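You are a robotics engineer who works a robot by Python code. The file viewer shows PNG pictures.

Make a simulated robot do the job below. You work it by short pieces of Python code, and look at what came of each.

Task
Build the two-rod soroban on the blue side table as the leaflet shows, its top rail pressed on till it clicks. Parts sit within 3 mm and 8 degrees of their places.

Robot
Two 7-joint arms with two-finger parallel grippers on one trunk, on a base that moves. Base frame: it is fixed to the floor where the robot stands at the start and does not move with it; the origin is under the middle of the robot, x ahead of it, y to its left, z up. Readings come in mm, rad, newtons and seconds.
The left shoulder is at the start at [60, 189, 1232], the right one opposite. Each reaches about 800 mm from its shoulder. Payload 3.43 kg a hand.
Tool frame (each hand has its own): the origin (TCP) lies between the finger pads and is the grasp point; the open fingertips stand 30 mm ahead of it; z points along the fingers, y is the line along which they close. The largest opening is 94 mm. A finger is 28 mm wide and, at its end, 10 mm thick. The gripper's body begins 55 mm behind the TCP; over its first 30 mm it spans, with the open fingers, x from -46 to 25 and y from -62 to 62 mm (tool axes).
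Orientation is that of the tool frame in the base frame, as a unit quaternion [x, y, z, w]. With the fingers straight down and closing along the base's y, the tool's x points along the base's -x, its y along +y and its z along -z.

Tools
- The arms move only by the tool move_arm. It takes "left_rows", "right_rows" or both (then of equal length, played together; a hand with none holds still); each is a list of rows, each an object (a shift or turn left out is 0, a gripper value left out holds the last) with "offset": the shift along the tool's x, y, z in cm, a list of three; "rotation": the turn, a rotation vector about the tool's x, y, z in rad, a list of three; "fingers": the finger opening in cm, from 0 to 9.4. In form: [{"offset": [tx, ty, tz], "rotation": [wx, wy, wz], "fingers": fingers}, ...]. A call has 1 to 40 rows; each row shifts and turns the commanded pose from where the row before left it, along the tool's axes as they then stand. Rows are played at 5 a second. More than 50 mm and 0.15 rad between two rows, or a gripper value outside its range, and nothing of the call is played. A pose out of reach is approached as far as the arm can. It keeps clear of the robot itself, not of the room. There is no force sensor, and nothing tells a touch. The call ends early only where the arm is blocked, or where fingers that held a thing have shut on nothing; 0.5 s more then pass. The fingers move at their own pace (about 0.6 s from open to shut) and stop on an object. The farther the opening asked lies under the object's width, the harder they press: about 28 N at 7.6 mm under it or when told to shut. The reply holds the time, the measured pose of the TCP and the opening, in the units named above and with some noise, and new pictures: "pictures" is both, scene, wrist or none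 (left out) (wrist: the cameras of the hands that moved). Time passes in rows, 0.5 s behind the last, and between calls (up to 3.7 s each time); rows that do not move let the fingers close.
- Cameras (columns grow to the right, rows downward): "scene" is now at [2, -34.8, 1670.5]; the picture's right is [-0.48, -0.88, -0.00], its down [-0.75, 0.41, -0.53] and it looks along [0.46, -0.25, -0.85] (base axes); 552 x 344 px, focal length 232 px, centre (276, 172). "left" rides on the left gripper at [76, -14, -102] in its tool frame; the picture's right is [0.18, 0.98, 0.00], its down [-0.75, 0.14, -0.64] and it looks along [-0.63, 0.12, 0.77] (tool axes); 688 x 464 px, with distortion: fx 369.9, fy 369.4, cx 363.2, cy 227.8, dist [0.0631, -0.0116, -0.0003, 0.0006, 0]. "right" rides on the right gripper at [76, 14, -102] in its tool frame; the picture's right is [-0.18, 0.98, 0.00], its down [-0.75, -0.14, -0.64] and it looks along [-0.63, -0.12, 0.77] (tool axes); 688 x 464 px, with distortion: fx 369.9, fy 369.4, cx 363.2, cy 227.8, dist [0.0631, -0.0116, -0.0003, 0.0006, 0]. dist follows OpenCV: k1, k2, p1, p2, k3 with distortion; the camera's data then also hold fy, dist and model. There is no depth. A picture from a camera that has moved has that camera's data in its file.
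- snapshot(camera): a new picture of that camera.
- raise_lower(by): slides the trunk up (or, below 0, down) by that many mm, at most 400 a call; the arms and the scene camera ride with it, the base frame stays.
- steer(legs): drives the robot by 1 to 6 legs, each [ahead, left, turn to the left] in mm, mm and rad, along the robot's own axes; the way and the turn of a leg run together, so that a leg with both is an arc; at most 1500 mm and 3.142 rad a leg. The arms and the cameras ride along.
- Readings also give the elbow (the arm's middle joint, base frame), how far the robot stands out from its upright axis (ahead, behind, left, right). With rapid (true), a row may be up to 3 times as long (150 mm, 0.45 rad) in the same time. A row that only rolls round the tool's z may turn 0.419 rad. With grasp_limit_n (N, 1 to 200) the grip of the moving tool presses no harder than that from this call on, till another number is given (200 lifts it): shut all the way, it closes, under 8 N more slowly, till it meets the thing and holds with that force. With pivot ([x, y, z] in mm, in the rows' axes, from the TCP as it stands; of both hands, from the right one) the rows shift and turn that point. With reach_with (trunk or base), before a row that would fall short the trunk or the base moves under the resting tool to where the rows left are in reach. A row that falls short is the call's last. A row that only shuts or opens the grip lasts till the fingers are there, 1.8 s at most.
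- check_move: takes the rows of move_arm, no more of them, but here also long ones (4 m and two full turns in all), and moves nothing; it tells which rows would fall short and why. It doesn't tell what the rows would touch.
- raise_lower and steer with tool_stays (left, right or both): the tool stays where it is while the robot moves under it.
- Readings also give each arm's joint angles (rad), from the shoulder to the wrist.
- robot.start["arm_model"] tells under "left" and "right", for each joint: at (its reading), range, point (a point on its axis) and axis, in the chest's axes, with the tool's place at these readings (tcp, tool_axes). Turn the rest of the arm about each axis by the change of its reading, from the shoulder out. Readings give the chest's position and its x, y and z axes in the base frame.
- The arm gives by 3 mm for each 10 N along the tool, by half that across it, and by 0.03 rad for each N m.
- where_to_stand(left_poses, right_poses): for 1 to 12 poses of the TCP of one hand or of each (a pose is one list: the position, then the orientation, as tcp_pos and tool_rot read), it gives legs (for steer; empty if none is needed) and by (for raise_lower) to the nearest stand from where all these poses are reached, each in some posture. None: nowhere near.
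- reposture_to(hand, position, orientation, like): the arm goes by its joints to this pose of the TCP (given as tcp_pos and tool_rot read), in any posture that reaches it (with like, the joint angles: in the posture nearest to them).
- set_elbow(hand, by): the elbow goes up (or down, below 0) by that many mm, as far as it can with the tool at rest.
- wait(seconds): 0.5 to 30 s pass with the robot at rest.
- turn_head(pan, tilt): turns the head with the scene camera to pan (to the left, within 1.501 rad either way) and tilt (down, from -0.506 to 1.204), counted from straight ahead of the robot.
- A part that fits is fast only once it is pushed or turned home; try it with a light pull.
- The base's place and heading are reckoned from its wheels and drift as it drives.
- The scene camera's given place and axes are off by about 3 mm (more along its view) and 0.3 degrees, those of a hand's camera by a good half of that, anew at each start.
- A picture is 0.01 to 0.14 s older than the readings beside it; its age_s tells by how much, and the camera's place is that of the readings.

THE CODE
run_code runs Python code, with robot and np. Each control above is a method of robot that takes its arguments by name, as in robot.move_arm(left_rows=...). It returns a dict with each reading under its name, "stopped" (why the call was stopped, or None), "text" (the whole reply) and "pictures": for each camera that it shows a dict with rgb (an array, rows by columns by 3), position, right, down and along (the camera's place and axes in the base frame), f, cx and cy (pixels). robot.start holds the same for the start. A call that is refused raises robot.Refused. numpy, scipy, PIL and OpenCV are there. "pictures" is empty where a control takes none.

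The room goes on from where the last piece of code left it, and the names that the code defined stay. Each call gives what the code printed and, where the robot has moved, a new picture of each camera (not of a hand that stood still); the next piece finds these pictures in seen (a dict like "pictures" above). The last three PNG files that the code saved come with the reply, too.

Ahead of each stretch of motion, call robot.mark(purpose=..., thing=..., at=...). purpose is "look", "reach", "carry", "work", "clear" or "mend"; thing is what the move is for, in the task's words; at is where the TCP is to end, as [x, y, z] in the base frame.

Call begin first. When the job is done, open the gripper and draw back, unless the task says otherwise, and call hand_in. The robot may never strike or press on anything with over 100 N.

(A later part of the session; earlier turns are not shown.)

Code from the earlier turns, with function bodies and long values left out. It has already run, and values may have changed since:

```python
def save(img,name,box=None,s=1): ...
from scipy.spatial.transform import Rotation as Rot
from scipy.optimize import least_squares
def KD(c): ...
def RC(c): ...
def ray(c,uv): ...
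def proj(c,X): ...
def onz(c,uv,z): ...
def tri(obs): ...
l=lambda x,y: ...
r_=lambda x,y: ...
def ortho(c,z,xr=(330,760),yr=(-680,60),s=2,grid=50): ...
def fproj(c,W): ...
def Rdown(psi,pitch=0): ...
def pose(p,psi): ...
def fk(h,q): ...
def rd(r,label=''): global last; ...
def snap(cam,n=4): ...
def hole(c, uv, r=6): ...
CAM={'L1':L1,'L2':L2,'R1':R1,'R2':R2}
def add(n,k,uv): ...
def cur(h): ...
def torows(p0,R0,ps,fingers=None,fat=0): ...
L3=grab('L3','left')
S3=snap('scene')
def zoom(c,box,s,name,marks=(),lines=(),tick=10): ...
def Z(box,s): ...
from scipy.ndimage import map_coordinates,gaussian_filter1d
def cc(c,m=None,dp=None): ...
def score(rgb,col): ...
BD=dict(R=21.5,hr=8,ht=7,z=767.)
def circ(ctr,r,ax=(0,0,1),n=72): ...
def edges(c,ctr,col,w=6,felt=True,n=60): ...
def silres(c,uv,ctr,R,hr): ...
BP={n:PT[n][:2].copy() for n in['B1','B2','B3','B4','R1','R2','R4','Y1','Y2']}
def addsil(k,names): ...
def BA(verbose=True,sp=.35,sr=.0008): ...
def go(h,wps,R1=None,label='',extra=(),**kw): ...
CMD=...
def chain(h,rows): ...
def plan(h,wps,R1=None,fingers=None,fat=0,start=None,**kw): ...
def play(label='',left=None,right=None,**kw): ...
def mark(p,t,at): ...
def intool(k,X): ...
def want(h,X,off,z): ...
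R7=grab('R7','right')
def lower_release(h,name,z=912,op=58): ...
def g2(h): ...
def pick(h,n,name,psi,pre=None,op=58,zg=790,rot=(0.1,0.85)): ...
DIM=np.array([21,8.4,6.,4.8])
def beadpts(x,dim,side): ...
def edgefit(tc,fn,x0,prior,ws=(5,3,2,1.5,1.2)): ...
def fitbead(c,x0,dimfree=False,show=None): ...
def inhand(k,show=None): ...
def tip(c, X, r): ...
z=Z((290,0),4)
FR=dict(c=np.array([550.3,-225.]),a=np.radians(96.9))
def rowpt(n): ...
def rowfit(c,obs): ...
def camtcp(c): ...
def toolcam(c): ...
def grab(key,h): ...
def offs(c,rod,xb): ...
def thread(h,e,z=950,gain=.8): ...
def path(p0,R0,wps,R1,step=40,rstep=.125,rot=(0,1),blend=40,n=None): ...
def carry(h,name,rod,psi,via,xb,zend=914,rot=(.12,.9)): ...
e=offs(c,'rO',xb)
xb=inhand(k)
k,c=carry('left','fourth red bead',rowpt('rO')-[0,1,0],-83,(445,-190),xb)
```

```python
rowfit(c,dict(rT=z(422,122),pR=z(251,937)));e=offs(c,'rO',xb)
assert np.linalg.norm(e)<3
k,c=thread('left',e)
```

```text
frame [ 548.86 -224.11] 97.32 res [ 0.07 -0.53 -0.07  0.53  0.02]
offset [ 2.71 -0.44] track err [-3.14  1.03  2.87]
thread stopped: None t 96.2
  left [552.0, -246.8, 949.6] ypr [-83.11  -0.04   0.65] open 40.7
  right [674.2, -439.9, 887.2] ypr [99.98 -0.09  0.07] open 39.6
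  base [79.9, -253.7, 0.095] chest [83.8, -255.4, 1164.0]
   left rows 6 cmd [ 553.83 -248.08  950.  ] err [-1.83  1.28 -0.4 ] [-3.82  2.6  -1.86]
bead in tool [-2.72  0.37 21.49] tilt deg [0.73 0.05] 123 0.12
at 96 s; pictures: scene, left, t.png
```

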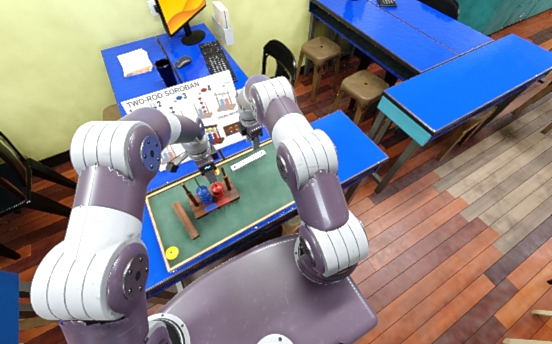

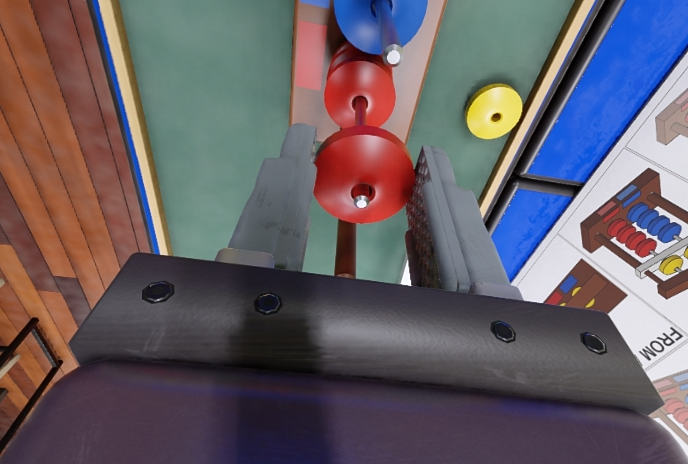

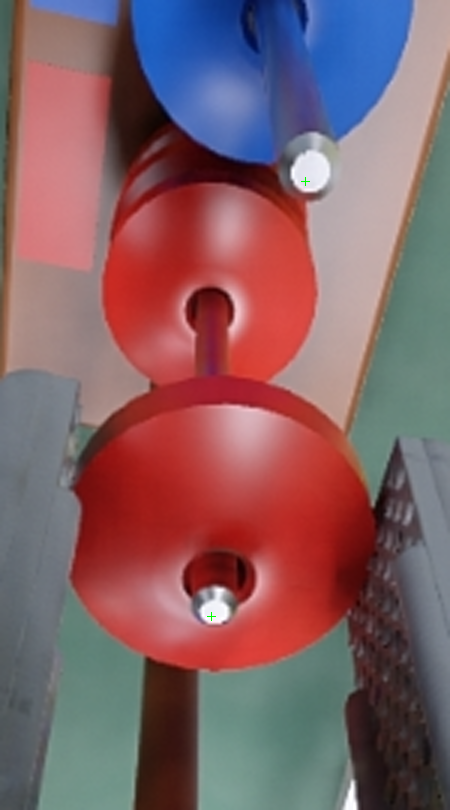

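```python
lower_release('left','fourth red bead',z=912,op=54)
k,c=g2('left');zoom(c,(230,0,530,290),2,'a.png')
p=CMD['left'][0]
lr=plan('left',[[p[0],p[1],1000],[440,-100,995],[406,-35,830]],Rdown(-83),blend=[22,50],step=46,rot=(.2,.9))
rr=plan('right',[[671.5,-411,845],[671.5,-410.5,787.5]],Rdown(100.2),n=len(lr),blend=25)
print(len(rr),robot.check_move(left_rows=lr,right_rows=rr)['text'])
mark('reach','white beam',[671.5,-410.5,787.5]);play('swap',left=lr,right=rr)
kB2,cB2=g2('right');kY,cY=g2('left')
save(ortho(cc(cB2),768.3,(621,730),(-519,-300),6,10),'b.png')
for kk,q in CAM.items():
    if 975<q['tcp'][0][2]<995: print(kk,q['tcp'][0])
```

```text
lower stopped: None t 97.1
  left [552.8, -246.5, 912.4] ypr [-83.11  -0.04   0.65] open 40.7
  right [674.0, -439.9, 887.5] ypr [99.98  0.    0.  ] open 39.6
  base [79.9, -253.7, 0.095] chest [83.5, -255.3, 1164.1]
   left rows 2 cmd [ 553.83 -248.08  912.  ] err [-1.03  1.58  0.4 ] [-3.82  2.6  -1.86]
open stopped: None t 97.6
  left [553.8, -245.8, 912.9] ypr [-83.11  -0.04   0.65] open 53.7
  right [674.1, -439.9, 887.3] ypr [99.98 -0.09  0.07] open 39.6
  base [79.9, -253.7, 0.095] chest [83.7, -255.3, 1164.0]
   left rows 1 cmd [ 553.83 -248.08  912.  ] err [-0.03  2.28  0.9 ] [-3.82  2.6  -1.86]
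13 every row is in reach
swap stopped: None t 101.1
  left [405.3, -34.7, 831.5] ypr [-83.19   0.     0.  ] open 53.7
  right [671.2, -409.5, 789.5] ypr [99.98 -0.09  0.07] open 39.6
  base [79.9, -253.7, 0.095] chest [83.6, -253.1, 1163.5]
   left rows 13 cmd [406. -35. 830.] err [-0.7  0.3  1.5] [-0.    0.   -3.33]
   right rows 13 cmd [ 671.5 -410.5  787.5] err [-0.3  1.   2. ] [ 1.28  1.53 -3.87]
R2 [ 410.9 -607.3  994.4]
R7 [ 548.1 -201.4  984.4]
R12 [ 545.8 -199.6  985.6]
R17 [ 550.3 -193.8  987.2]
R18 [ 548.84 -194.24  987.14]
R19 [ 546.4  -198.29  982.63]
R24 [ 543.92 -195.63  984.93]
R29 [ 549.9  -252.34  984.06]
R34 [ 549.6  -250.46  985.2 ]
L40 [ 551.63 -249.22  985.61]
L46 [ 548.51 -246.69  985.37]
at 101 s; pictures: scene, right, left, a.png, b.png
```

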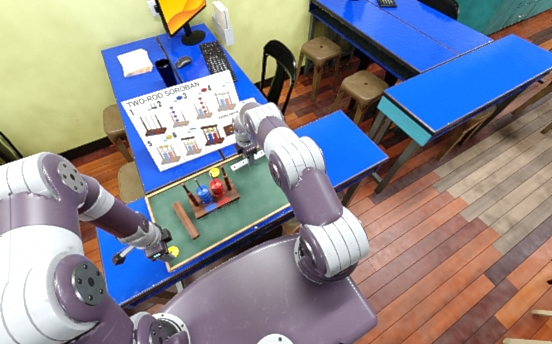

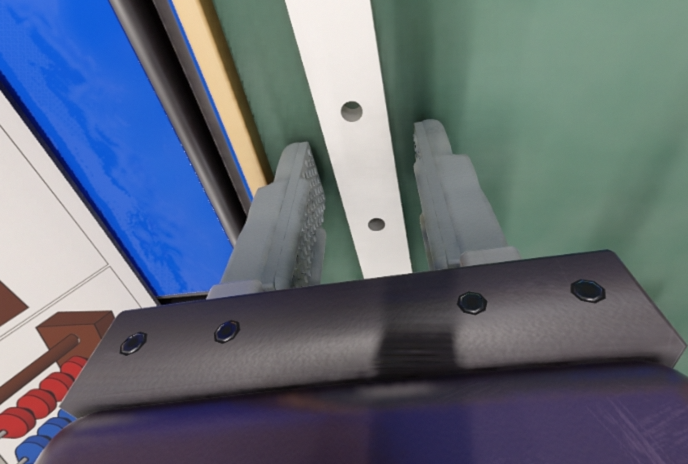

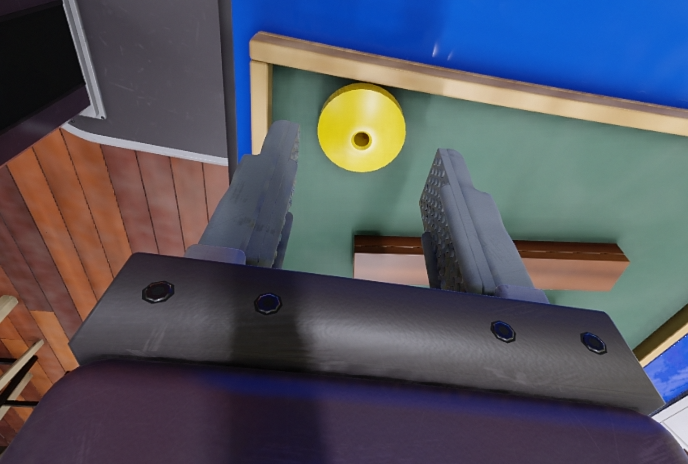

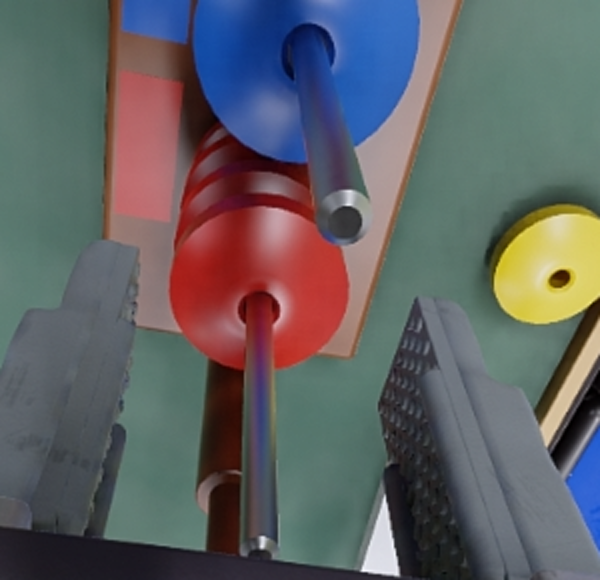

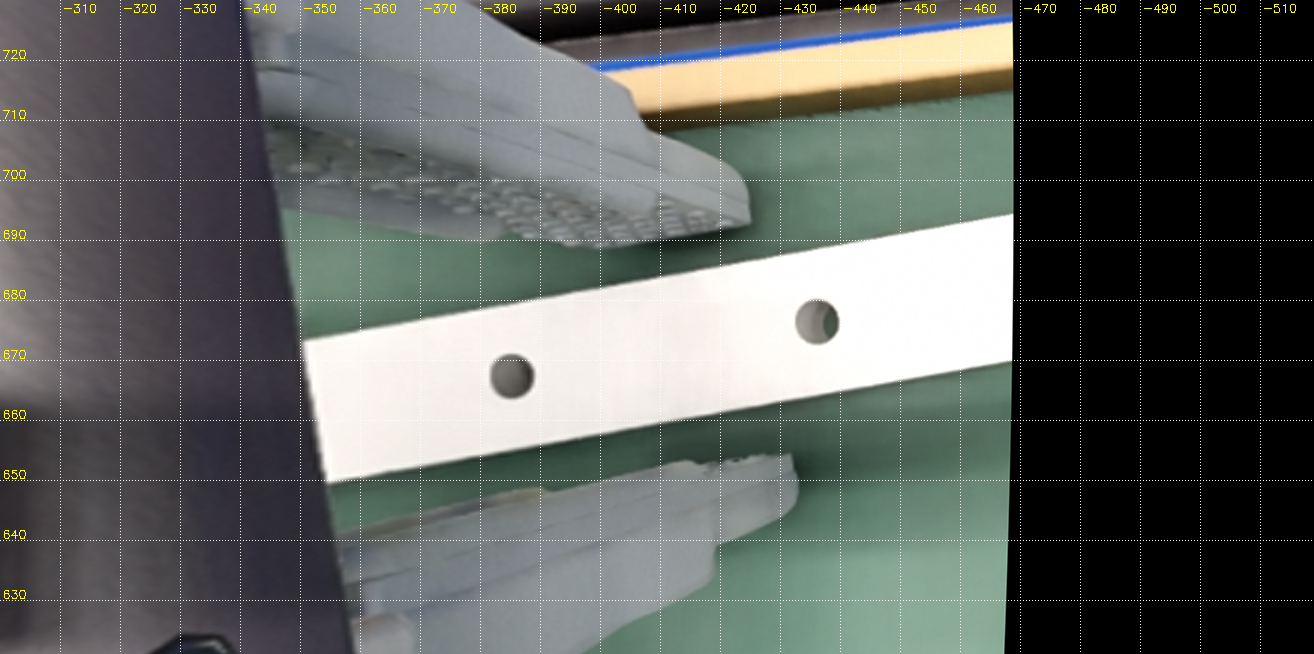

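```python
play('close',right=[{'fingers':1.6}])
kB3,cB3=g2('right')
def seg(a,b,n):
    a=np.array(a,float);b=np.array(b,float);t=np.linspace(0,1,n)[:,None];P=a+(b-a)*t;return np.stack([P,P+(b-a)/np.linalg.norm(b-a)*.3])
def ring(cx,r,n=20):
    t=np.linspace(0,2*np.pi,n,endpoint=False);return np.stack([np.c_[cx+r*np.cos(t+q),r*np.sin(t+q),0*t] for q in(0,.03)])
def beampts(x):
    w,r=x[6],x[7]
    Pm=np.concatenate([ring(26,r),ring(-26,r),seg([22,w,0],[52,w,0],12),seg([22,-w,0],[52,-w,0],12),seg([-52,-w,0],[-35,-w,0],8)],1)
    return Pm@Rot.from_rotvec(x[3:6]).as_matrix().T+x[:3]
def fitbeam(c,x0,show=None):
    tc=toolcam(c)
    x,E,e=edgefit(tc,beampts,x0,lambda x:np.r_[[(x[2]-x0[2])/.8]*4,[x[3]/.02]*4,[x[4]/.004]*4,(x[6]-12)/.3,(x[7]-3.7)/.3])
    print('beam',x[:3],np.degrees(x[3:6]),x[6:],len(E),e)
    if show: zoom(c,(260,0,460,280),3,show,fproj(tc,beampts(x)[0])[::2])
    return x
fitbeam(cB2,np.r_[0,0,21,0,0,0,12,3.7]);xB=fitbeam(cB3,np.r_[0,0,21,0,0,0,12,3.7],'a.png')
def F2W(Pl,f):
    ca,sa=np.cos(f[2]),np.sin(f[2]);Pl=np.asarray(Pl,float)
    return np.stack([f[0]+Pl[...,0]*ca+Pl[...,1]*sa,f[1]+Pl[...,0]*sa-Pl[...,1]*ca,Pl[...,2]],-1)
def W2F(X,f):
    d=np.array(X)[...,:2]-f[:2];ca,sa=np.cos(f[2]),np.sin(f[2]);return np.stack([d[...,0]*ca+d[...,1]*sa,d[...,0]*sa-d[...,1]*ca],-1)
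z2=Z((230,0),4)
TIPS={'R7':dict(rO=(343.53,19.91),pL=z2(622,923)),'R12':dict(rO=z(217,54),pL=z(380,907)),'R19':dict(rO=z(189,53),pL=z(368,918)),'R24':dict(rO=z(189,27),pL=z(367,899)),
'R29':dict(pR=z(213,220),rT=z(375,970)),'R34':dict(pR=z(206,201),rT=z(372,958)),'L40':dict(rT=z(394,74),pR=z(230,913)),'L46':dict(rT=z(422,122),pR=z(251,937))}
FRK={}
for kk,o in TIPS.items(): rowfit(CAM[kk],o);FRK[kk]=np.r_[FR['c'],FR['a']]
print(W2F(onz(cc(R7),[z2(772,17),z2(670,42),z2(787,266),z2(697,285),z2(816,463)],778.5),FRK['R7']))
print(W2F(onz(cc(CAM['R29']),[z(573,17),z(470,38),z(587,270),z(494,285),z(592,320),z(499,336)],778.5),FRK['R29']))
```

```text
close stopped: None t 101.7
  left [405.0, -34.7, 831.5] ypr [-83.19   0.     0.  ] open 53.7
  right [671.3, -409.1, 789.5] ypr [99.98 -0.09  0.07] open 23.1
  base [79.9, -253.7, 0.095] chest [83.6, -253.2, 1163.5]
   right rows 1 cmd [ 671.5 -410.5  787.5] err [-0.2  1.4  2. ] [ 1.28  1.53 -3.87]
beam [ 0.56 -1.02 22.4 ] [-0.03  0.07 -0.24] [12.07  3.73] 72 0.09177581569276907
beam [ 0.64 -0.6  22.37] [-0.05  0.06 -0.19] [12.06  3.72] 72 0.09541650154616262
frame [ 549.75 -225.45] 97.04 res [ 0.02 -0.04 -0.02  0.04 -0.07]
frame [ 550.29 -224.99] 96.87 res [-0.01  0.18  0.01 -0.18 -0.04]
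frame [ 549.02 -225.4 ] 96.95 res [-0.03  0.23  0.03 -0.23  0.02]
frame [ 548.69 -223.91] 97.16 res [-0.05  0.32  0.05 -0.32  0.05]
frame [ 550.03 -224.73] 97.31 res [ 0.04 -0.33 -0.04  0.33  0.04]
frame [ 549.86 -224.06] 97.46 res [ 0.02 -0.22 -0.02  0.22  0.04]
frame [ 549.43 -223.65] 97.24 res [ 0.04 -0.39 -0.04  0.39 -0.06]
frame [ 548.86 -224.11] 97.32 res [ 0.07 -0.53 -0.07  0.53  0.02]
[[  5.73 -44.07]
 [  5.94 -25.85]
 [ 47.87 -43.71]
 [ 47.93 -25.94]
 [ 89.21 -46.86]]
[[-46.58 -44.14]
 [-46.85 -26.05]
 [ -3.94 -44.22]
 [ -4.43 -26.17]
 [  5.73 -44.66]
 [  5.53 -26.19]]
at 102 s; pictures: scene, right, a.png
```

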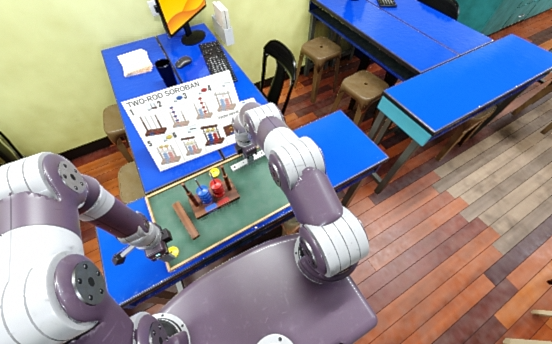

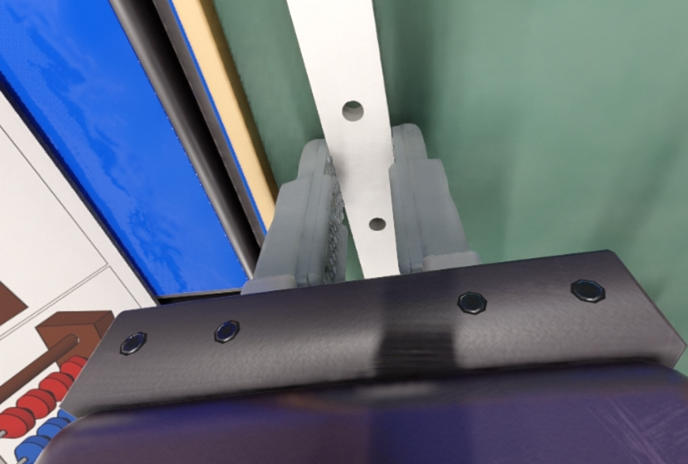

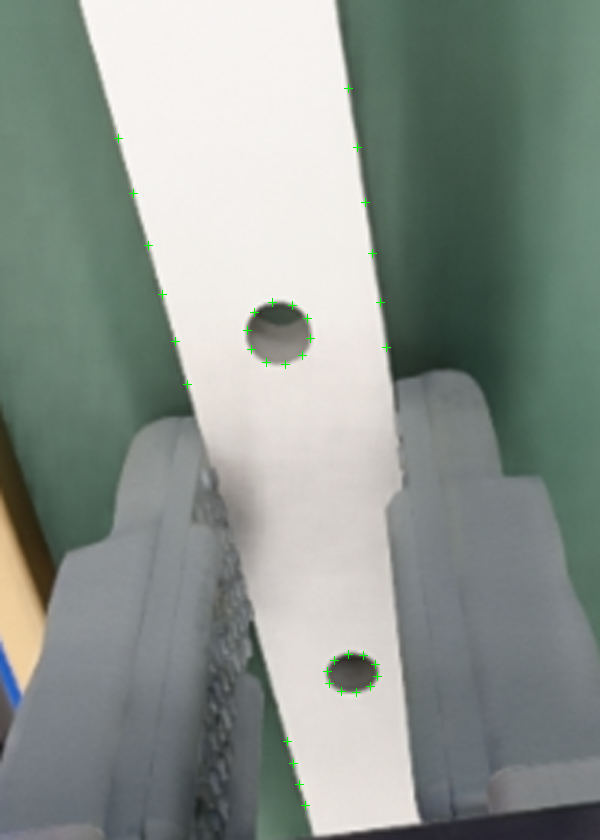

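```python
ROW={'pL':(68.15,945.5),'rT':(26,943.7),'rO':(-26,943.7),'pR':(-68.15,945.5)}
def tipfit(c,obs,a0=np.radians(97.2)):
    d=cc(c)
    f=lambda x:np.r_[np.concatenate([fproj(d,F2W([ROW[n][0],0,ROW[n][1]+x[3]],x))-uv for n,uv in obs.items()])/.4,x[3]/1.5]
    return least_squares(f,np.r_[FR['c'],a0,0]).x
ZL=778.5
def labelpts():
    S=[]
    for s in(1,-1):
        S+=[seg([s*8,v,ZL],[s*44,v,ZL],14) for v in(-44,-26)]+[seg([s*u,-41.5,ZL],[s*u,-28.5,ZL],9) for u in(5,47)]
    return np.concatenate(S,1)
LP=labelpts()
def labelfit(c,f0,vis=lambda uv:np.ones(len(uv),bool),show=None):
    d=cc(c);uv=fproj(d,F2W(LP[0],f0));m=(uv[:,1]>4)&(uv[:,1]<116)&vis(uv);Q=LP[:,m]
    x,E,e=edgefit(d,lambda x:F2W(Q,x),f0[:3],lambda x:[(x[2]-f0[2])/.02],ws=(4,2.5,1.5,1.2))
    if show: zoom(c,(260,0,500,280),4,show,fproj(d,F2W(Q[0],x)))
    return x,len(E),m.sum(),e
for kk,o in TIPS.items():
    t=tipfit(CAM[kk],o);x,*q=labelfit(CAM[kk],t);print(kk,t[:2],np.degrees(t[2]).round(2),t[3].round(2),'label off',W2F(x,t),np.degrees(x[2]-t[2]).round(2),q)
FR['c']=np.array([549.5,-224.3]);FR['a']=np.radians(97.3)
Rb=Rdown(97.3+.2)*Rot.from_rotvec(xB[3:6]).inv()
w=np.r_[FR['c']-Rb.apply(xB[:3])[:2]+[.5,-1.5],986];p=CMD['right'][0]
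rows=plan('right',[[p[0],p[1],880],[645,-365,1003],[w[0],w[1],1003],w],Rb,blend=[45,40,15],step=42,rot=(.15,.8))
print(robot.check_move(right_rows=rows)['text'],w)
```

```text
R7 [ 549.72 -225.34] 97.02 -0.37 label off [0.32 0.11] -0.07 [45, np.int64(45), np.float64(0.313257644791965)]
R12 [ 550.2  -225.21] 96.87 0.24 label off [1.11 0.26] 0.28 [36, np.int64(36), np.float64(0.1344594005358802)]
R19 [ 549.   -225.68] 96.95 0.39 label off [ 0.5  -0.41] -0.63 [42, np.int64(42), np.float64(0.33147891406853036)]
R24 [ 548.61 -224.31] 97.17 0.64 label off [1.14 0.2 ] 0.58 [36, np.int64(36), np.float64(0.22059932618801803)]
R29 [ 550.11 -224.47] 97.32 -1.18 label off [ 0.54 -0.35] 0.8 [60, np.int64(75), np.float64(0.22251429837833153)]
R34 [ 549.91 -224.  ] 97.46 -0.87 label off [-0.01 -0.01] -0.23 [54, np.int64(71), np.float64(0.10335273616241153)]
L40 [ 549.19 -223.16] 97.22 0.84 label off [-0.82  0.04] -0.13 [30, np.int64(44), np.float64(0.1033828409293829)]
L46 [ 548.55 -223.37] 97.32 1.25 label off [-0.81 -1.64] -0.13 [32, np.int64(46), np.float64(0.17935741368501976)]
every row is in reach [ 549.31 -225.26  986.  ]
at 102 s; pictures: scene
```

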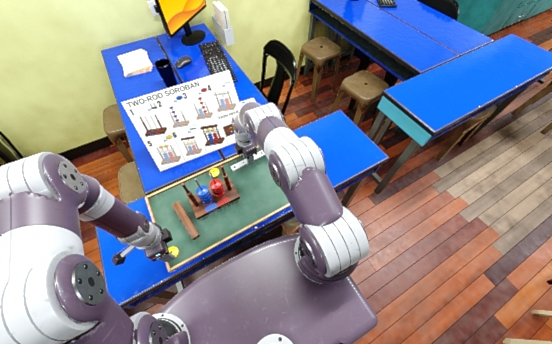

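```python
mark('carry','white beam',[w[0],w[1],920]);play('carry',right=rows)
k,c=g2('right');xB=fitbeam(c,xB)
print(labelfit(c,np.r_[FR['c'],FR['a']],show='b.png'))
```

```text
carry stopped: None t 105.3
  left [405.0, -34.2, 831.4] ypr [-83.19   0.     0.  ] open 53.7
  right [549.0, -224.0, 988.5] ypr [97.29 -0.09  0.08] open 22.9
  base [79.9, -253.7, 0.095] chest [81.8, -251.8, 1161.4]
   right rows 13 cmd [ 549.31 -225.26  986.  ] err [-0.31  1.26  2.5 ] [ 0.18  2.18 -0.24]
beam [ 0.63 -0.59 22.38] [-0.12  0.03 -0.14] [12.07  3.73] 72 0.08349924068989174
(array([ 550.01, -223.69,    1.7 ]), 60, np.int64(66), np.float64(0.1760844314570937))
at 105 s; pictures: scene, right, b.png
```

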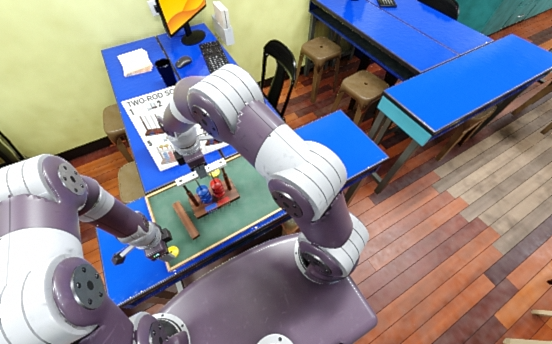

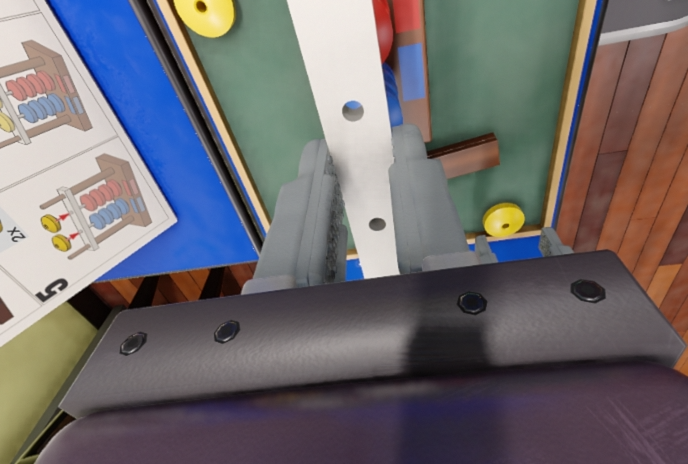

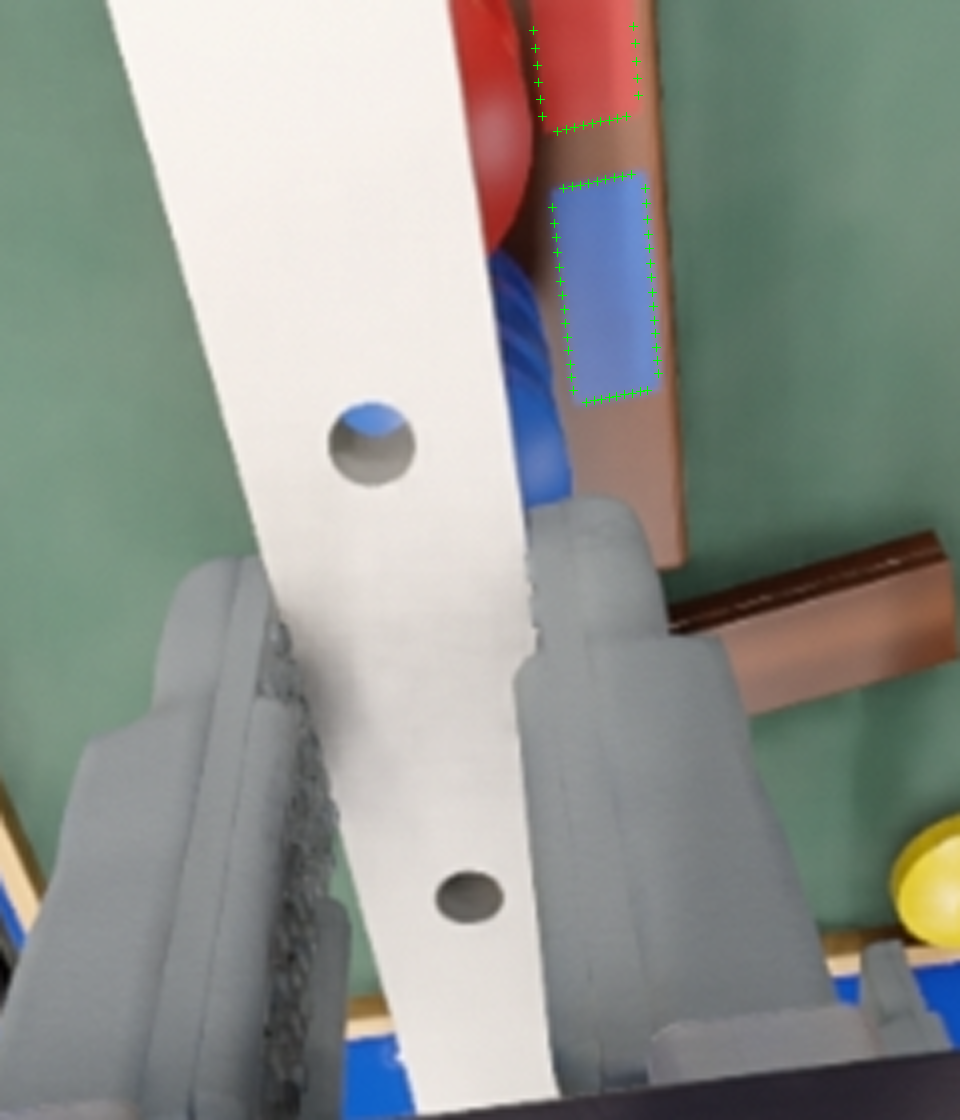

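```python
def frontedge(c,f,u=(-20,84)):
    Q=seg([u[0],-47,777],[u[1],-47,777],40);d=cc(c)
    uv=fproj(d,F2W(Q,f));T=uv[1]-uv[0];N=np.c_[T[:,1],-T[:,0]];N/=np.linalg.norm(N,axis=1)[:,None]
    S=c['rgb'][...,0].astype(float)-c['rgb'][...,1];kk=np.arange(-4,4.01,.1);E=[]
    for a,n in zip(uv[0],N):
        if not 3<a[1]<125: continue
        pp=a+kk[:,None]*n;v=map_coordinates(S,[pp[:,1],pp[:,0]],order=1);E.append(pp[np.argmin(abs(v-3))])
    X=onz(d,np.array(E),777);return 90-np.degrees(np.arctan(np.polyfit(X[:,1],X[:,0],1)[0]))
for kk,o in TIPS.items(): print(kk,frontedge(CAM[kk],FRK[kk],(-84,84)).round(2),np.degrees(FRK[kk][2]).round(2))
def beamoff(c,xB,du=.6,th=12):
    f=labelfit(c,np.r_[FR['c'],FR['a']])[0];a=frontedge(c,f,(-84,84));p,R=camtcp(c)
    lab=F2W([10,-35,0],f);g=np.r_[0,0,np.radians(a)];ctr=lab-F2W([10+du,-35,0],g)
    Rm=R*Rot.from_rotvec(xB[3:6]);b=p+R.apply(xB[:3])+Rm.apply([0,0,th]);ax=Rm.apply([-1,0,0])
    print('frame',ctr[:2],a,np.degrees(f[2]),'beam',b,np.degrees(np.arctan2(ax[1],ax[0]))%180,'off',(ctr-b)[:2]);return (ctr-b)[:2]
e=beamoff(c,xB)
assert np.linalg.norm(e)<2
q=CMD['right'][0][:2]+.8*e
rows=plan('right',[[*q,982]],n=1);rows+=plan('right',[[*q,962]],n=5,start=chain('right',rows))
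play('thread',right=rows);k,c=g2('right');fitbeam(c,xB,'a.png');beamoff(c,xB)
```

```text
R7 97.9 97.04
R12 97.68 96.87
R19 100.28 96.95
R24 97.94 97.16
R29 94.8 97.31
R34 96.29 97.46
L40 97.25 97.24
L46 97.32 97.32
frame [ 550.06 -224.46] 97.14074686846773 97.40694292585866 beam [ 549.08 -225.42  954.06] 97.6626675313225 off [0.98 0.97]
thread stopped: None t 106.9
  left [405.0, -34.6, 831.5] ypr [-83.19   0.     0.  ] open 53.7
  right [548.7, -223.6, 962.1] ypr [97.29  0.08  0.09] open 22.9
  base [79.9, -253.7, 0.095] chest [81.8, -252.3, 1161.4]
   right rows 6 cmd [ 550.09 -224.49  962.  ] err [-1.39  0.89  0.1 ] [-2.64  2.   -0.24]
beam [ 0.6  -0.61 22.5 ] [-0.17  0.05 -0.12] [12.08  3.82] 70 0.09799221621809863
frame [ 549.05 -224.88] 97.22510435643086 97.86013280734507 beam [ 549.05 -224.24  927.91] 97.61789282275868 off [-0.   -0.64]
at 107 s; pictures: scene, right, a.png
```

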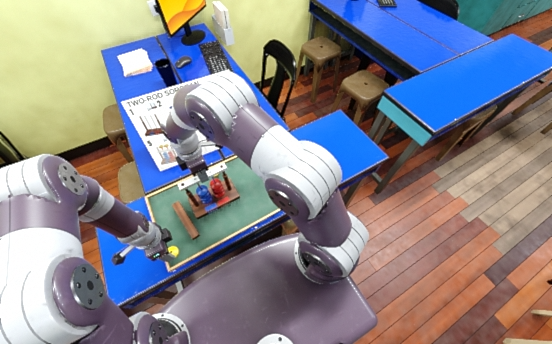

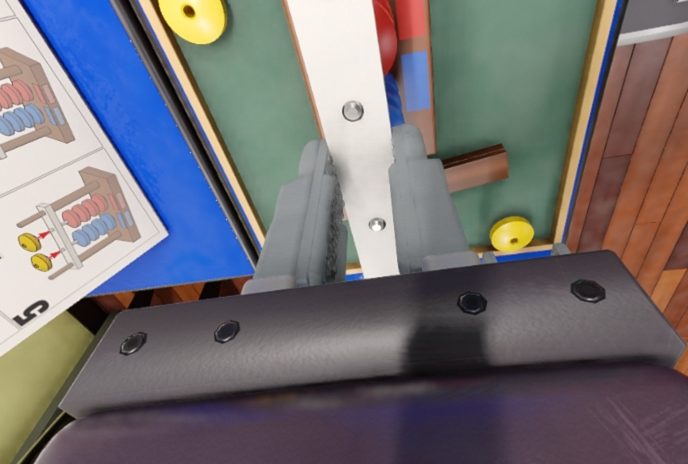

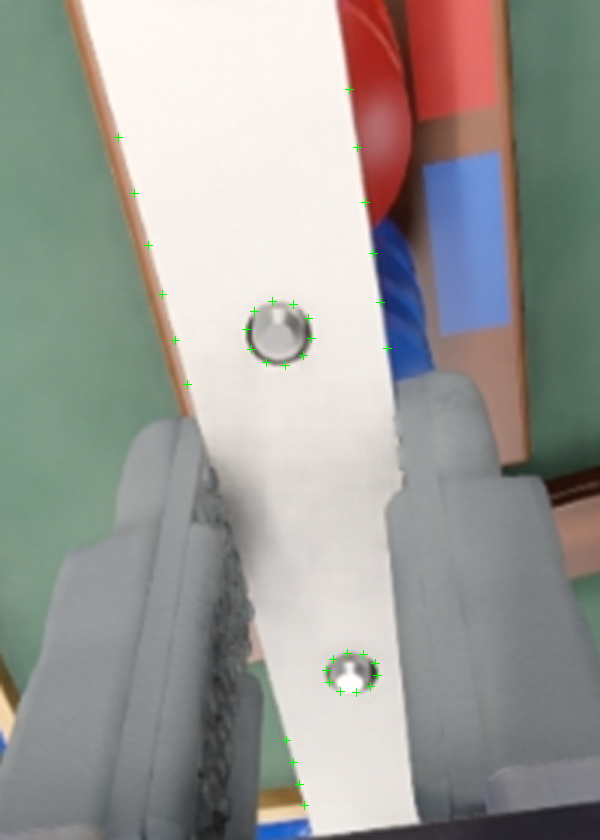

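```python
p=CMD['right'][0]
play('lower',right=plan('right',[[p[0],p[1]-.3,919.5]],step=14))
k,c=g2('right');fitbeam(c,xB)
mark('clear','white beam',CMD['right'][0]);play('open',right=[{'fingers':5.6}])
k,c=g2('right');x=fitbeam(c,xB,'a.png');print(c['tcp'][0]+c['tcp'][1].apply(x[:3]))
for kk in CAM:
    if kk in('L40','L46','R29','R34',k):
        d=cc(CAM[kk]);e=edges(d,np.r_[BP['Y2'],BD['z']],'Y')
        if len(e)>15: print(kk,least_squares(lambda x:silres(d,e,np.r_[x,BD['z']],BD['R'],BD['hr']),BP['Y2'],loss='soft_l1',f_scale=.5).x,len(e))
save(ortho(cc(CAM['R34']),768,(601,800),(-339,-160),4,20),'b.png')
```

```text
lower stopped: None t 108.2
  left [402.7, -33.0, 832.0] ypr [-83.03  -0.09   0.08] open 53.7
  right [550.1, -224.1, 924.3] ypr [97.13 -0.01  0.16] open 22.9
  base [79.9, -253.7, 0.095] chest [81.5, -251.7, 1161.5]
   right rows 5 cmd [ 550.09 -224.79  919.5 ] err [0.01 0.69 4.8 ] [-1.32  3.5  -3.06]
beam [ 0.45 -0.54 22.58] [ 0.23 -0.01 -0.14] [12.08  3.89] 62 0.09226048335091672
open stopped: None t 108.8
  left [403.0, -33.2, 831.9] ypr [-83.19   0.     0.  ] open 53.7
  right [549.5, -224.4, 922.5] ypr [97.13 -0.02  0.32] open 56.2
  base [79.9, -253.7, 0.095] chest [82.0, -251.8, 1161.4]
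   right rows 1 cmd [ 550.09 -224.79  919.5 ] err [-0.59  0.39  3.  ] [-1.5   6.32 -3.06]
beam [ 0.63 -0.46 23.66] [ 0.15  0.02 -0.1 ] [12.03  3.85] 62 0.09701007118906153
[ 550.32 -224.99  899.13]
R29 [ 666.29 -256.29] 46
R34 [ 666.17 -256.01] 41
L40 [ 665.26 -254.88] 44
L46 [ 664.96 -254.98] 43
R55 [ 666.43 -255.09] 16
at 109 s; pictures: scene, right, a.png, b.png
```

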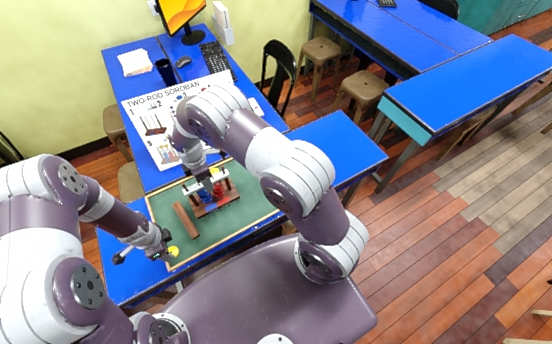

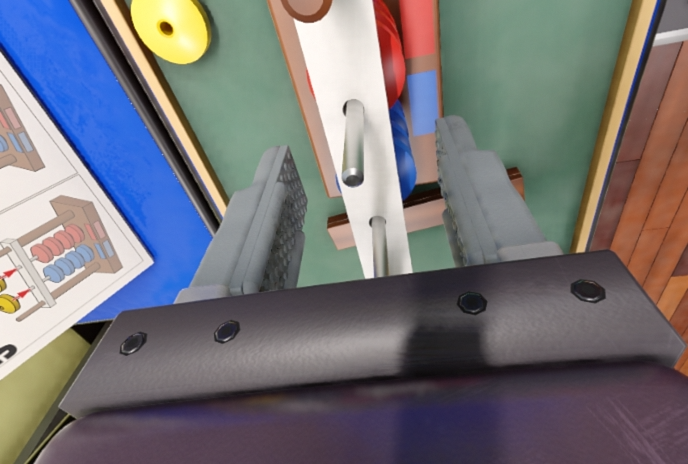

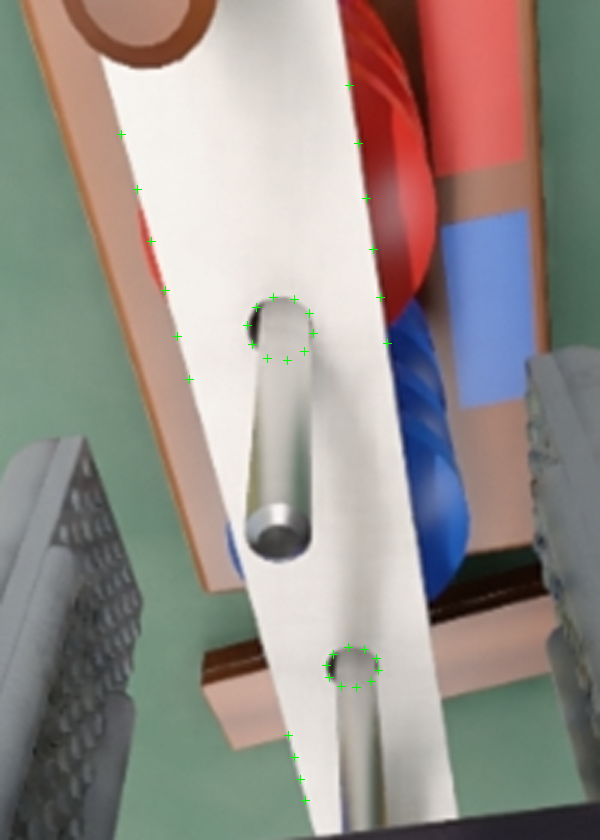

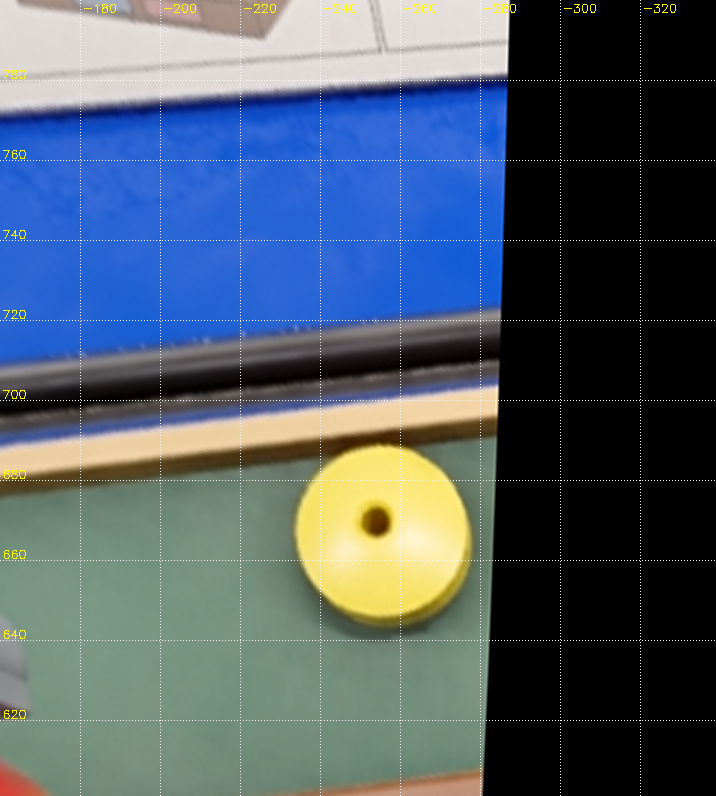

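```python
za=lambda x,y:(560-(x+.5)/3.6-.5,290-(y+.5)/3.6-.5);zs=Z((110,60),8)
A,_=tri([(cc(L3),za(895,66)),(S3,zs(955,77))]);B,_=tri([(cc(L3),za(1033,580)),(S3,zs(1123,612))]);C_,_=tri([(cc(L3),za(305,873)),(S3,zs(405,893))])
nrm=np.cross(B-C_,A-B);nrm/=np.linalg.norm(nrm);print(A,B,C_,nrm)
BP['Y2']=np.array([665.2,-256.2])
for q in([110,14,-130],[100,14,-85],[110,40,-90],[110,-10,-90]): print((np.r_[BP['Y2'],790]+Rdown(179).apply(q)-B)@nrm)
p=CMD['right'][0];pre=[[p[0],p[1],1000],[663,-256,1000],[665.2,-256.2,870]]
rows=plan('right',pre+[[*BP['Y2'],789]],Rdown(179),blend=[22,40,40],step=46,rot=(.16,.93));print(len(rows),robot.check_move(right_rows=rows)['text'])
```

```text
[ 945.48 -443.51 1018.98] [ 798.4  -455.83  759.85] [762.41 -38.27 763.82] [-0.87 -0.08  0.49]
84.99559748464485
71.36213070121033
67.65217494977253
62.93404489689471
18 every row is in reach
at 109 s; pictures: scene
```

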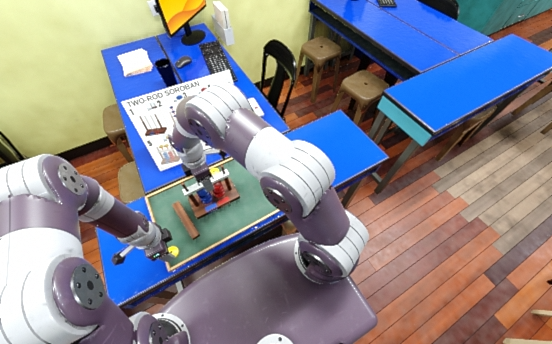

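```python
k,c=pick('right','Y2','first yellow bead',179,pre=pre,op=56,zg=789,rot=(.16,.93))
xb=inhand(k);zoom(c,(0,0,688,464),1.5,'a.png');print(last['right_joint angles'])
FR['c']=np.array([549.6,-224.5])
R=Rdown(97)*Rot.from_rotvec([xb[3],xb[4],0]).inv();p=CMD['right'][0];w=np.r_[(rowpt('rO')+[.5,-1,0]-R.apply(xb[:3]))[:2],982.5]
rows=plan('right',[[p[0],p[1],1003],[w[0],w[1],1003],w],R,blend=[55,15],step=46,rot=(.06,.97))
print(robot.check_move(right_rows=rows)['text'])
mark('carry','first yellow bead',[w[0],w[1],935]);play('carry',right=rows);k,c=g2('right');fitbead(c,xb)
zoom(c,(290,0,440,270),4,'b.png',[fproj(cc(c),rowpt(n)) for n in ROW])
```

```text
reach stopped: None t 111.0
  left [402.4, -33.3, 832.1] ypr [-83.19   0.     0.  ] open 53.7
  right [643.8, -249.5, 995.0] ypr [127.9   -0.2   -0.16] open 56.2
  base [79.9, -253.7, 0.095] chest [81.7, -251.9, 1161.4]
   right rows 18 cmd [ 665.2 -256.2  789. ] err [-21.4   6.7 206. ] [   4.16    2.03 -891.94]
bead seen [0.34 2.07] 37 in tool [ 17.35 -13.78 224.35]
Traceback (most recent call last):
  File "code49", line 2, in <module>
    k,c=pick('right','Y2','first yellow bead',179,pre=pre,op=56,zg=789,rot=(.16,.93))
        ~~~~^^^^^^^^^^^^^^^^^^^^^^^^^^^^^^^^^^^^^^^^^^^^^^^^^^^^^^^^^^^^^^^^^^^^^^^^^
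  File "code20", line 16, in pick
    assert len(e)>20 and abs(o[0])<5 and abs(o[1])<5 and 16<o[2]<23
           ^^^^^^^^^^^^^^^^^^^^^^^^^^^^^^^^^^^^^^^^^^^^^^^^^^^^^^^^
AssertionError
at 111 s; pictures: scene, right
```

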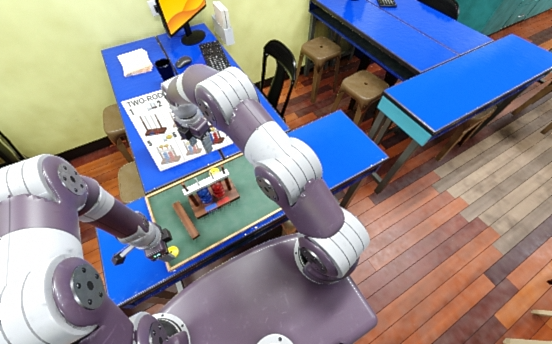

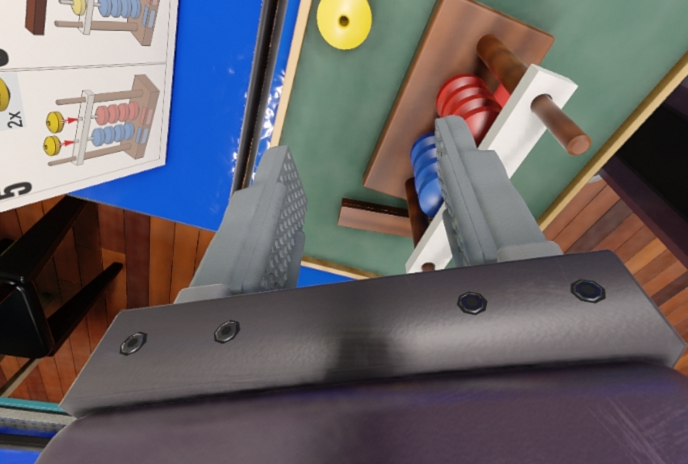

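```python
print(last['text'])
p,R=np.array([550.09,-224.79,919.5]),Rb
for i,w_ in enumerate(rows[:10]):
    p=p+R.apply(np.array(w_['offset'])*10);R=R*Rot.from_rotvec(w_['rotation']);print(i+1,p,(R*Rot.from_quat([0,1,0,0]).inv()).as_euler('ZYX',degrees=True))
```

```text
t: 111.0
left_tcp_pos: [402.4, -33.3, 832.1]
left_tool_rot: [0.664, 0.748, 0.0, 0.0]
left_opening: 53.7
left_joint angles: [-0.003, 0.483, 0.843, 1.775, -0.014, 0.037, -1.529]
left_elbow: [356.8, -39.4, 1306.2]
right_tcp_pos: [643.8, -249.5, 995.0]
right_tool_rot: [0.898, -0.439, -0.001, -0.002]
right_opening: 56.2
right_joint angles: [-0.267, 0.904, 0.049, 1.206, 0.003, 0.977, -1.869]
right_elbow: [413.2, -336.3, 1322.9]
right hand out of reach, approached as far as the arm can: row 8 (row 8: joint 6 at its end (1 is at the shoulder); short by 12.0 mm and 0.052 rad)
right joints allow a turn about the tool's z of: [4.887, -1.047]
trunk travel left (down, up): [-737.0, 253.0]
robot x, y, heading: [79.9, -253.7, 0.095]
stands out: [616.0, 251.0, 292.0, 269.0]
chest position: [81.7, -251.9, 1161.4]
chest axes: [[0.9954, 0.0962, -0.0017], [-0.0962, 0.9954, -0.0005], [0.0016, 0.0006, 1.0]]
head pan, tilt: [-0.499, 1.016]
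1 [ 550.09 -224.79  929.8 ] [97.31 -0.06 -0.05]
2 [ 550.09 -224.79  950.4 ] [97.31 -0.06 -0.05]
3 [ 550.09 -224.79  976.15] [97.31 -0.06 -0.05]
4 [ 560.23 -227.59  997.84] [103.01  -0.05  -0.05]
5 [ 584.77 -234.38 1000.  ] [110.1   -0.05  -0.05]
6 [ 609.59 -241.24 1000.  ] [117.19  -0.04  -0.04]
7 [ 634.36 -248.08  999.14] [124.27  -0.03  -0.04]
8 [ 655.74 -253.96  987.35] [131.36  -0.03  -0.04]
9 [ 663.46 -256.02  963.32] [138.45  -0.02  -0.03]
10 [ 664.05 -256.1   937.58] [145.53  -0.02  -0.03]
at 111 s; pictures: none, as the robot has not moved
```

```python
kSide=list(CAM)[-1]
CMD['right']=cur('right')
mark('reach','first yellow bead',[*BP['Y2'],789])
play('reach',right=plan('right',[[660,-254.5,935],[664.5,-256,840]],Rdown(178),step=30,blend=30))
print(last['text']);k,c=g2('right')
```

```text
reach stopped: None t 113.9
  left [402.9, -33.3, 831.9] ypr [-83.19   0.     0.  ] open 53.7
  right [666.5, -256.8, 839.0] ypr [177.71   0.12   0.11] open 56.2
  base [79.9, -253.7, 0.095] chest [82.3, -251.9, 1161.4]
   right rows 11 cmd [ 664.5 -256.   840. ] err [ 2.  -0.8 -1. ] [-2.03 -1.96 -5.09]
t: 113.9
left_tcp_pos: [402.9, -33.3, 831.9]
left_tool_rot: [0.664, 0.748, 0.0, 0.0]
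left_opening: 53.7
left_joint angles: [-0.003, 0.483, 0.843, 1.775, -0.014, 0.037, -1.529]
left_elbow: [356.8, -39.4, 1306.2]
right_tcp_pos: [666.5, -256.8, 839.0]
right_tool_rot: [1.0, -0.02, 0.001, 0.001]
right_opening: 56.2
right_joint angles: [-0.244, 1.302, 0.037, 0.986, -0.002, 0.812, -2.759]
right_elbow: [454.7, -333.2, 1209.1]
right joints allow a turn about the tool's z of: [5.76, -0.175]
trunk travel left (down, up): [-733.0, 257.0]
robot x, y, heading: [79.9, -253.7, 0.095]
stands out: [685.0, 251.0, 292.0, 268.0]
chest position: [82.3, -251.9, 1161.4]
chest axes: [[0.9954, 0.0962, -0.0022], [-0.0962, 0.9954, -0.0004], [0.0022, 0.0006, 1.0]]
head pan, tilt: [-0.499, 1.016]
at 114 s; pictures: scene, right
```

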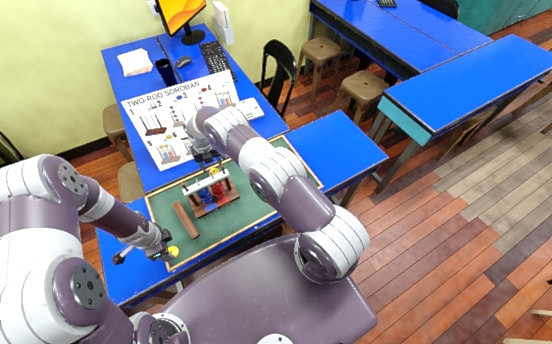

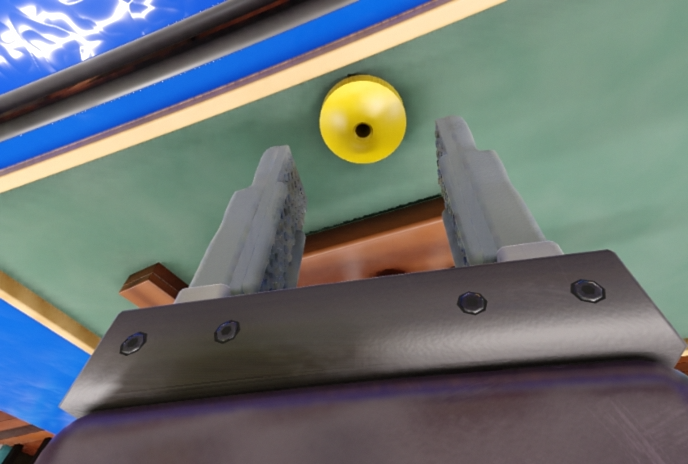

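```python
x=fitbead(c,intool(k,np.r_[BP['Y2'],BD['z']]));d=c['tcp'][1].apply(x[:3]);print(d)
assert np.linalg.norm(d[:2])<4
g=np.r_[CMD['right'][0][:2]+.7*d[:2],790.5]
play('down',right=plan('right',[g],step=24)+[{'fingers':3.5}])
assert 38<last['right_opening']<44
k,c=g2('right');xb=inhand(k)
FR['c']=np.array([549.6,-224.5])
R=Rdown(97)*Rot.from_rotvec([xb[3],xb[4],0]).inv();p=CMD['right'][0];w=np.r_[(rowpt('rO')+[0,-.5,0]-R.apply(xb[:3]))[:2],985]
rows=plan('right',[[p[0],p[1],880],[624,-253,1003],[w[0],w[1],1003],w],R,blend=[45,28,15],step=46,rot=(.06,.97))
print(robot.check_move(right_rows=rows)['text'])
mark('carry','first yellow bead',[w[0],w[1],935]);play('carry',right=rows);k,c=g2('right');fitbead(c,xb)
zoom(c,(290,0,440,270),4,'b.png',[fproj(cc(c),rowpt(n)) for n in ROW])
```

```text
bead in tool [ 0.76 -2.04 67.37] tilt deg [0.17 0.42] 110 0.1
[  1.06   1.98 -67.37]
down stopped: None t 115.8
  left [402.9, -33.2, 831.9] ypr [-83.19   0.     0.  ] open 53.7
  right [665.8, -255.2, 792.6] ypr [178.05  -0.23   0.12] open 41.0
  base [79.9, -253.7, 0.095] chest [81.7, -253.4, 1160.5]
   right rows 5 cmd [ 665.24 -254.61  790.5 ] err [ 0.56 -0.59  2.1 ] [-1.93  4.03  0.91]
in hand [ 2.89 -0.3  20.79] [ 3.22 -9.99] (76, np.float64(0.1214205512003858))
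Traceback (most recent call last):
  File "code52", line 7, in <module>
    k,c=g2('right');xb=inhand(k)
                       ~~~~~~^^^
  File "code22", line 8, in inhand
    x=best[1];print('in hand',x[:3],np.degrees(x[3:]),best[2:]);assert best[2]>95 and best[3]<.3
                                                                       ^^^^^^^^^^^^^^^^^^^^^^^^^
AssertionError
at 116 s; pictures: scene, right
```

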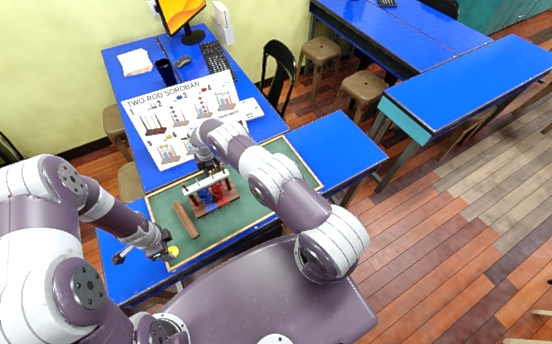

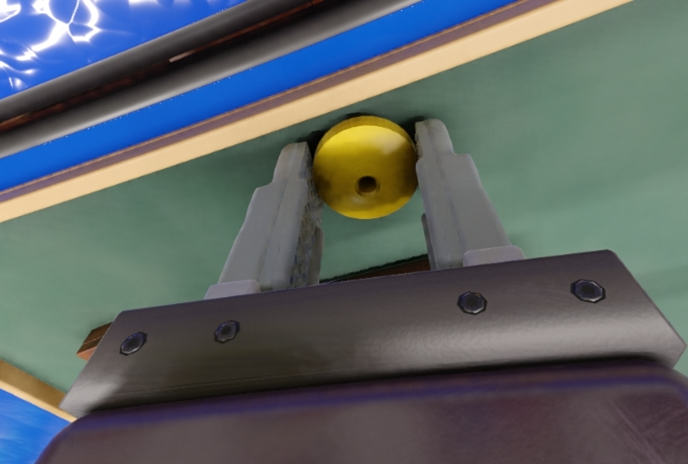

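```python
def inhand(k,show=None):
    c=CAM[k];z0=c['tcp'][0][2]-BD['z']-.2;tc=toolcam(c);side=1 if c['name']=='right' else -1
    res=[]
    for x0 in np.arange(-4,4.1,1):
        x,E,e=edgefit(tc,lambda x:beadpts(x,DIM,side),np.r_[x0,-.5*side,z0,0,0],lambda x:np.r_[[(x[2]-z0)/.3]*12,x[3]/.3,[x[4]/.02]*6],ws=(3,2,1.5,1.2))
        res.append((len(E),e,x))
    n,e,x=max(res,key=lambda a:a[0]-50*a[1]);print('in hand',x[:3],np.degrees(x[3:]),n,e)
    if show: zoom(c,(290,100,440,240),5,show,fproj(tc,beadpts(x,DIM,side)[0])[::2])
    assert n>95 and e<.3
    return x
xb=inhand(k,'a.png')
```

```text
in hand [ 0.81 -0.53 20.52] [1.9  0.15] 121 0.17119838421328643
at 116 s; pictures: a.png
```

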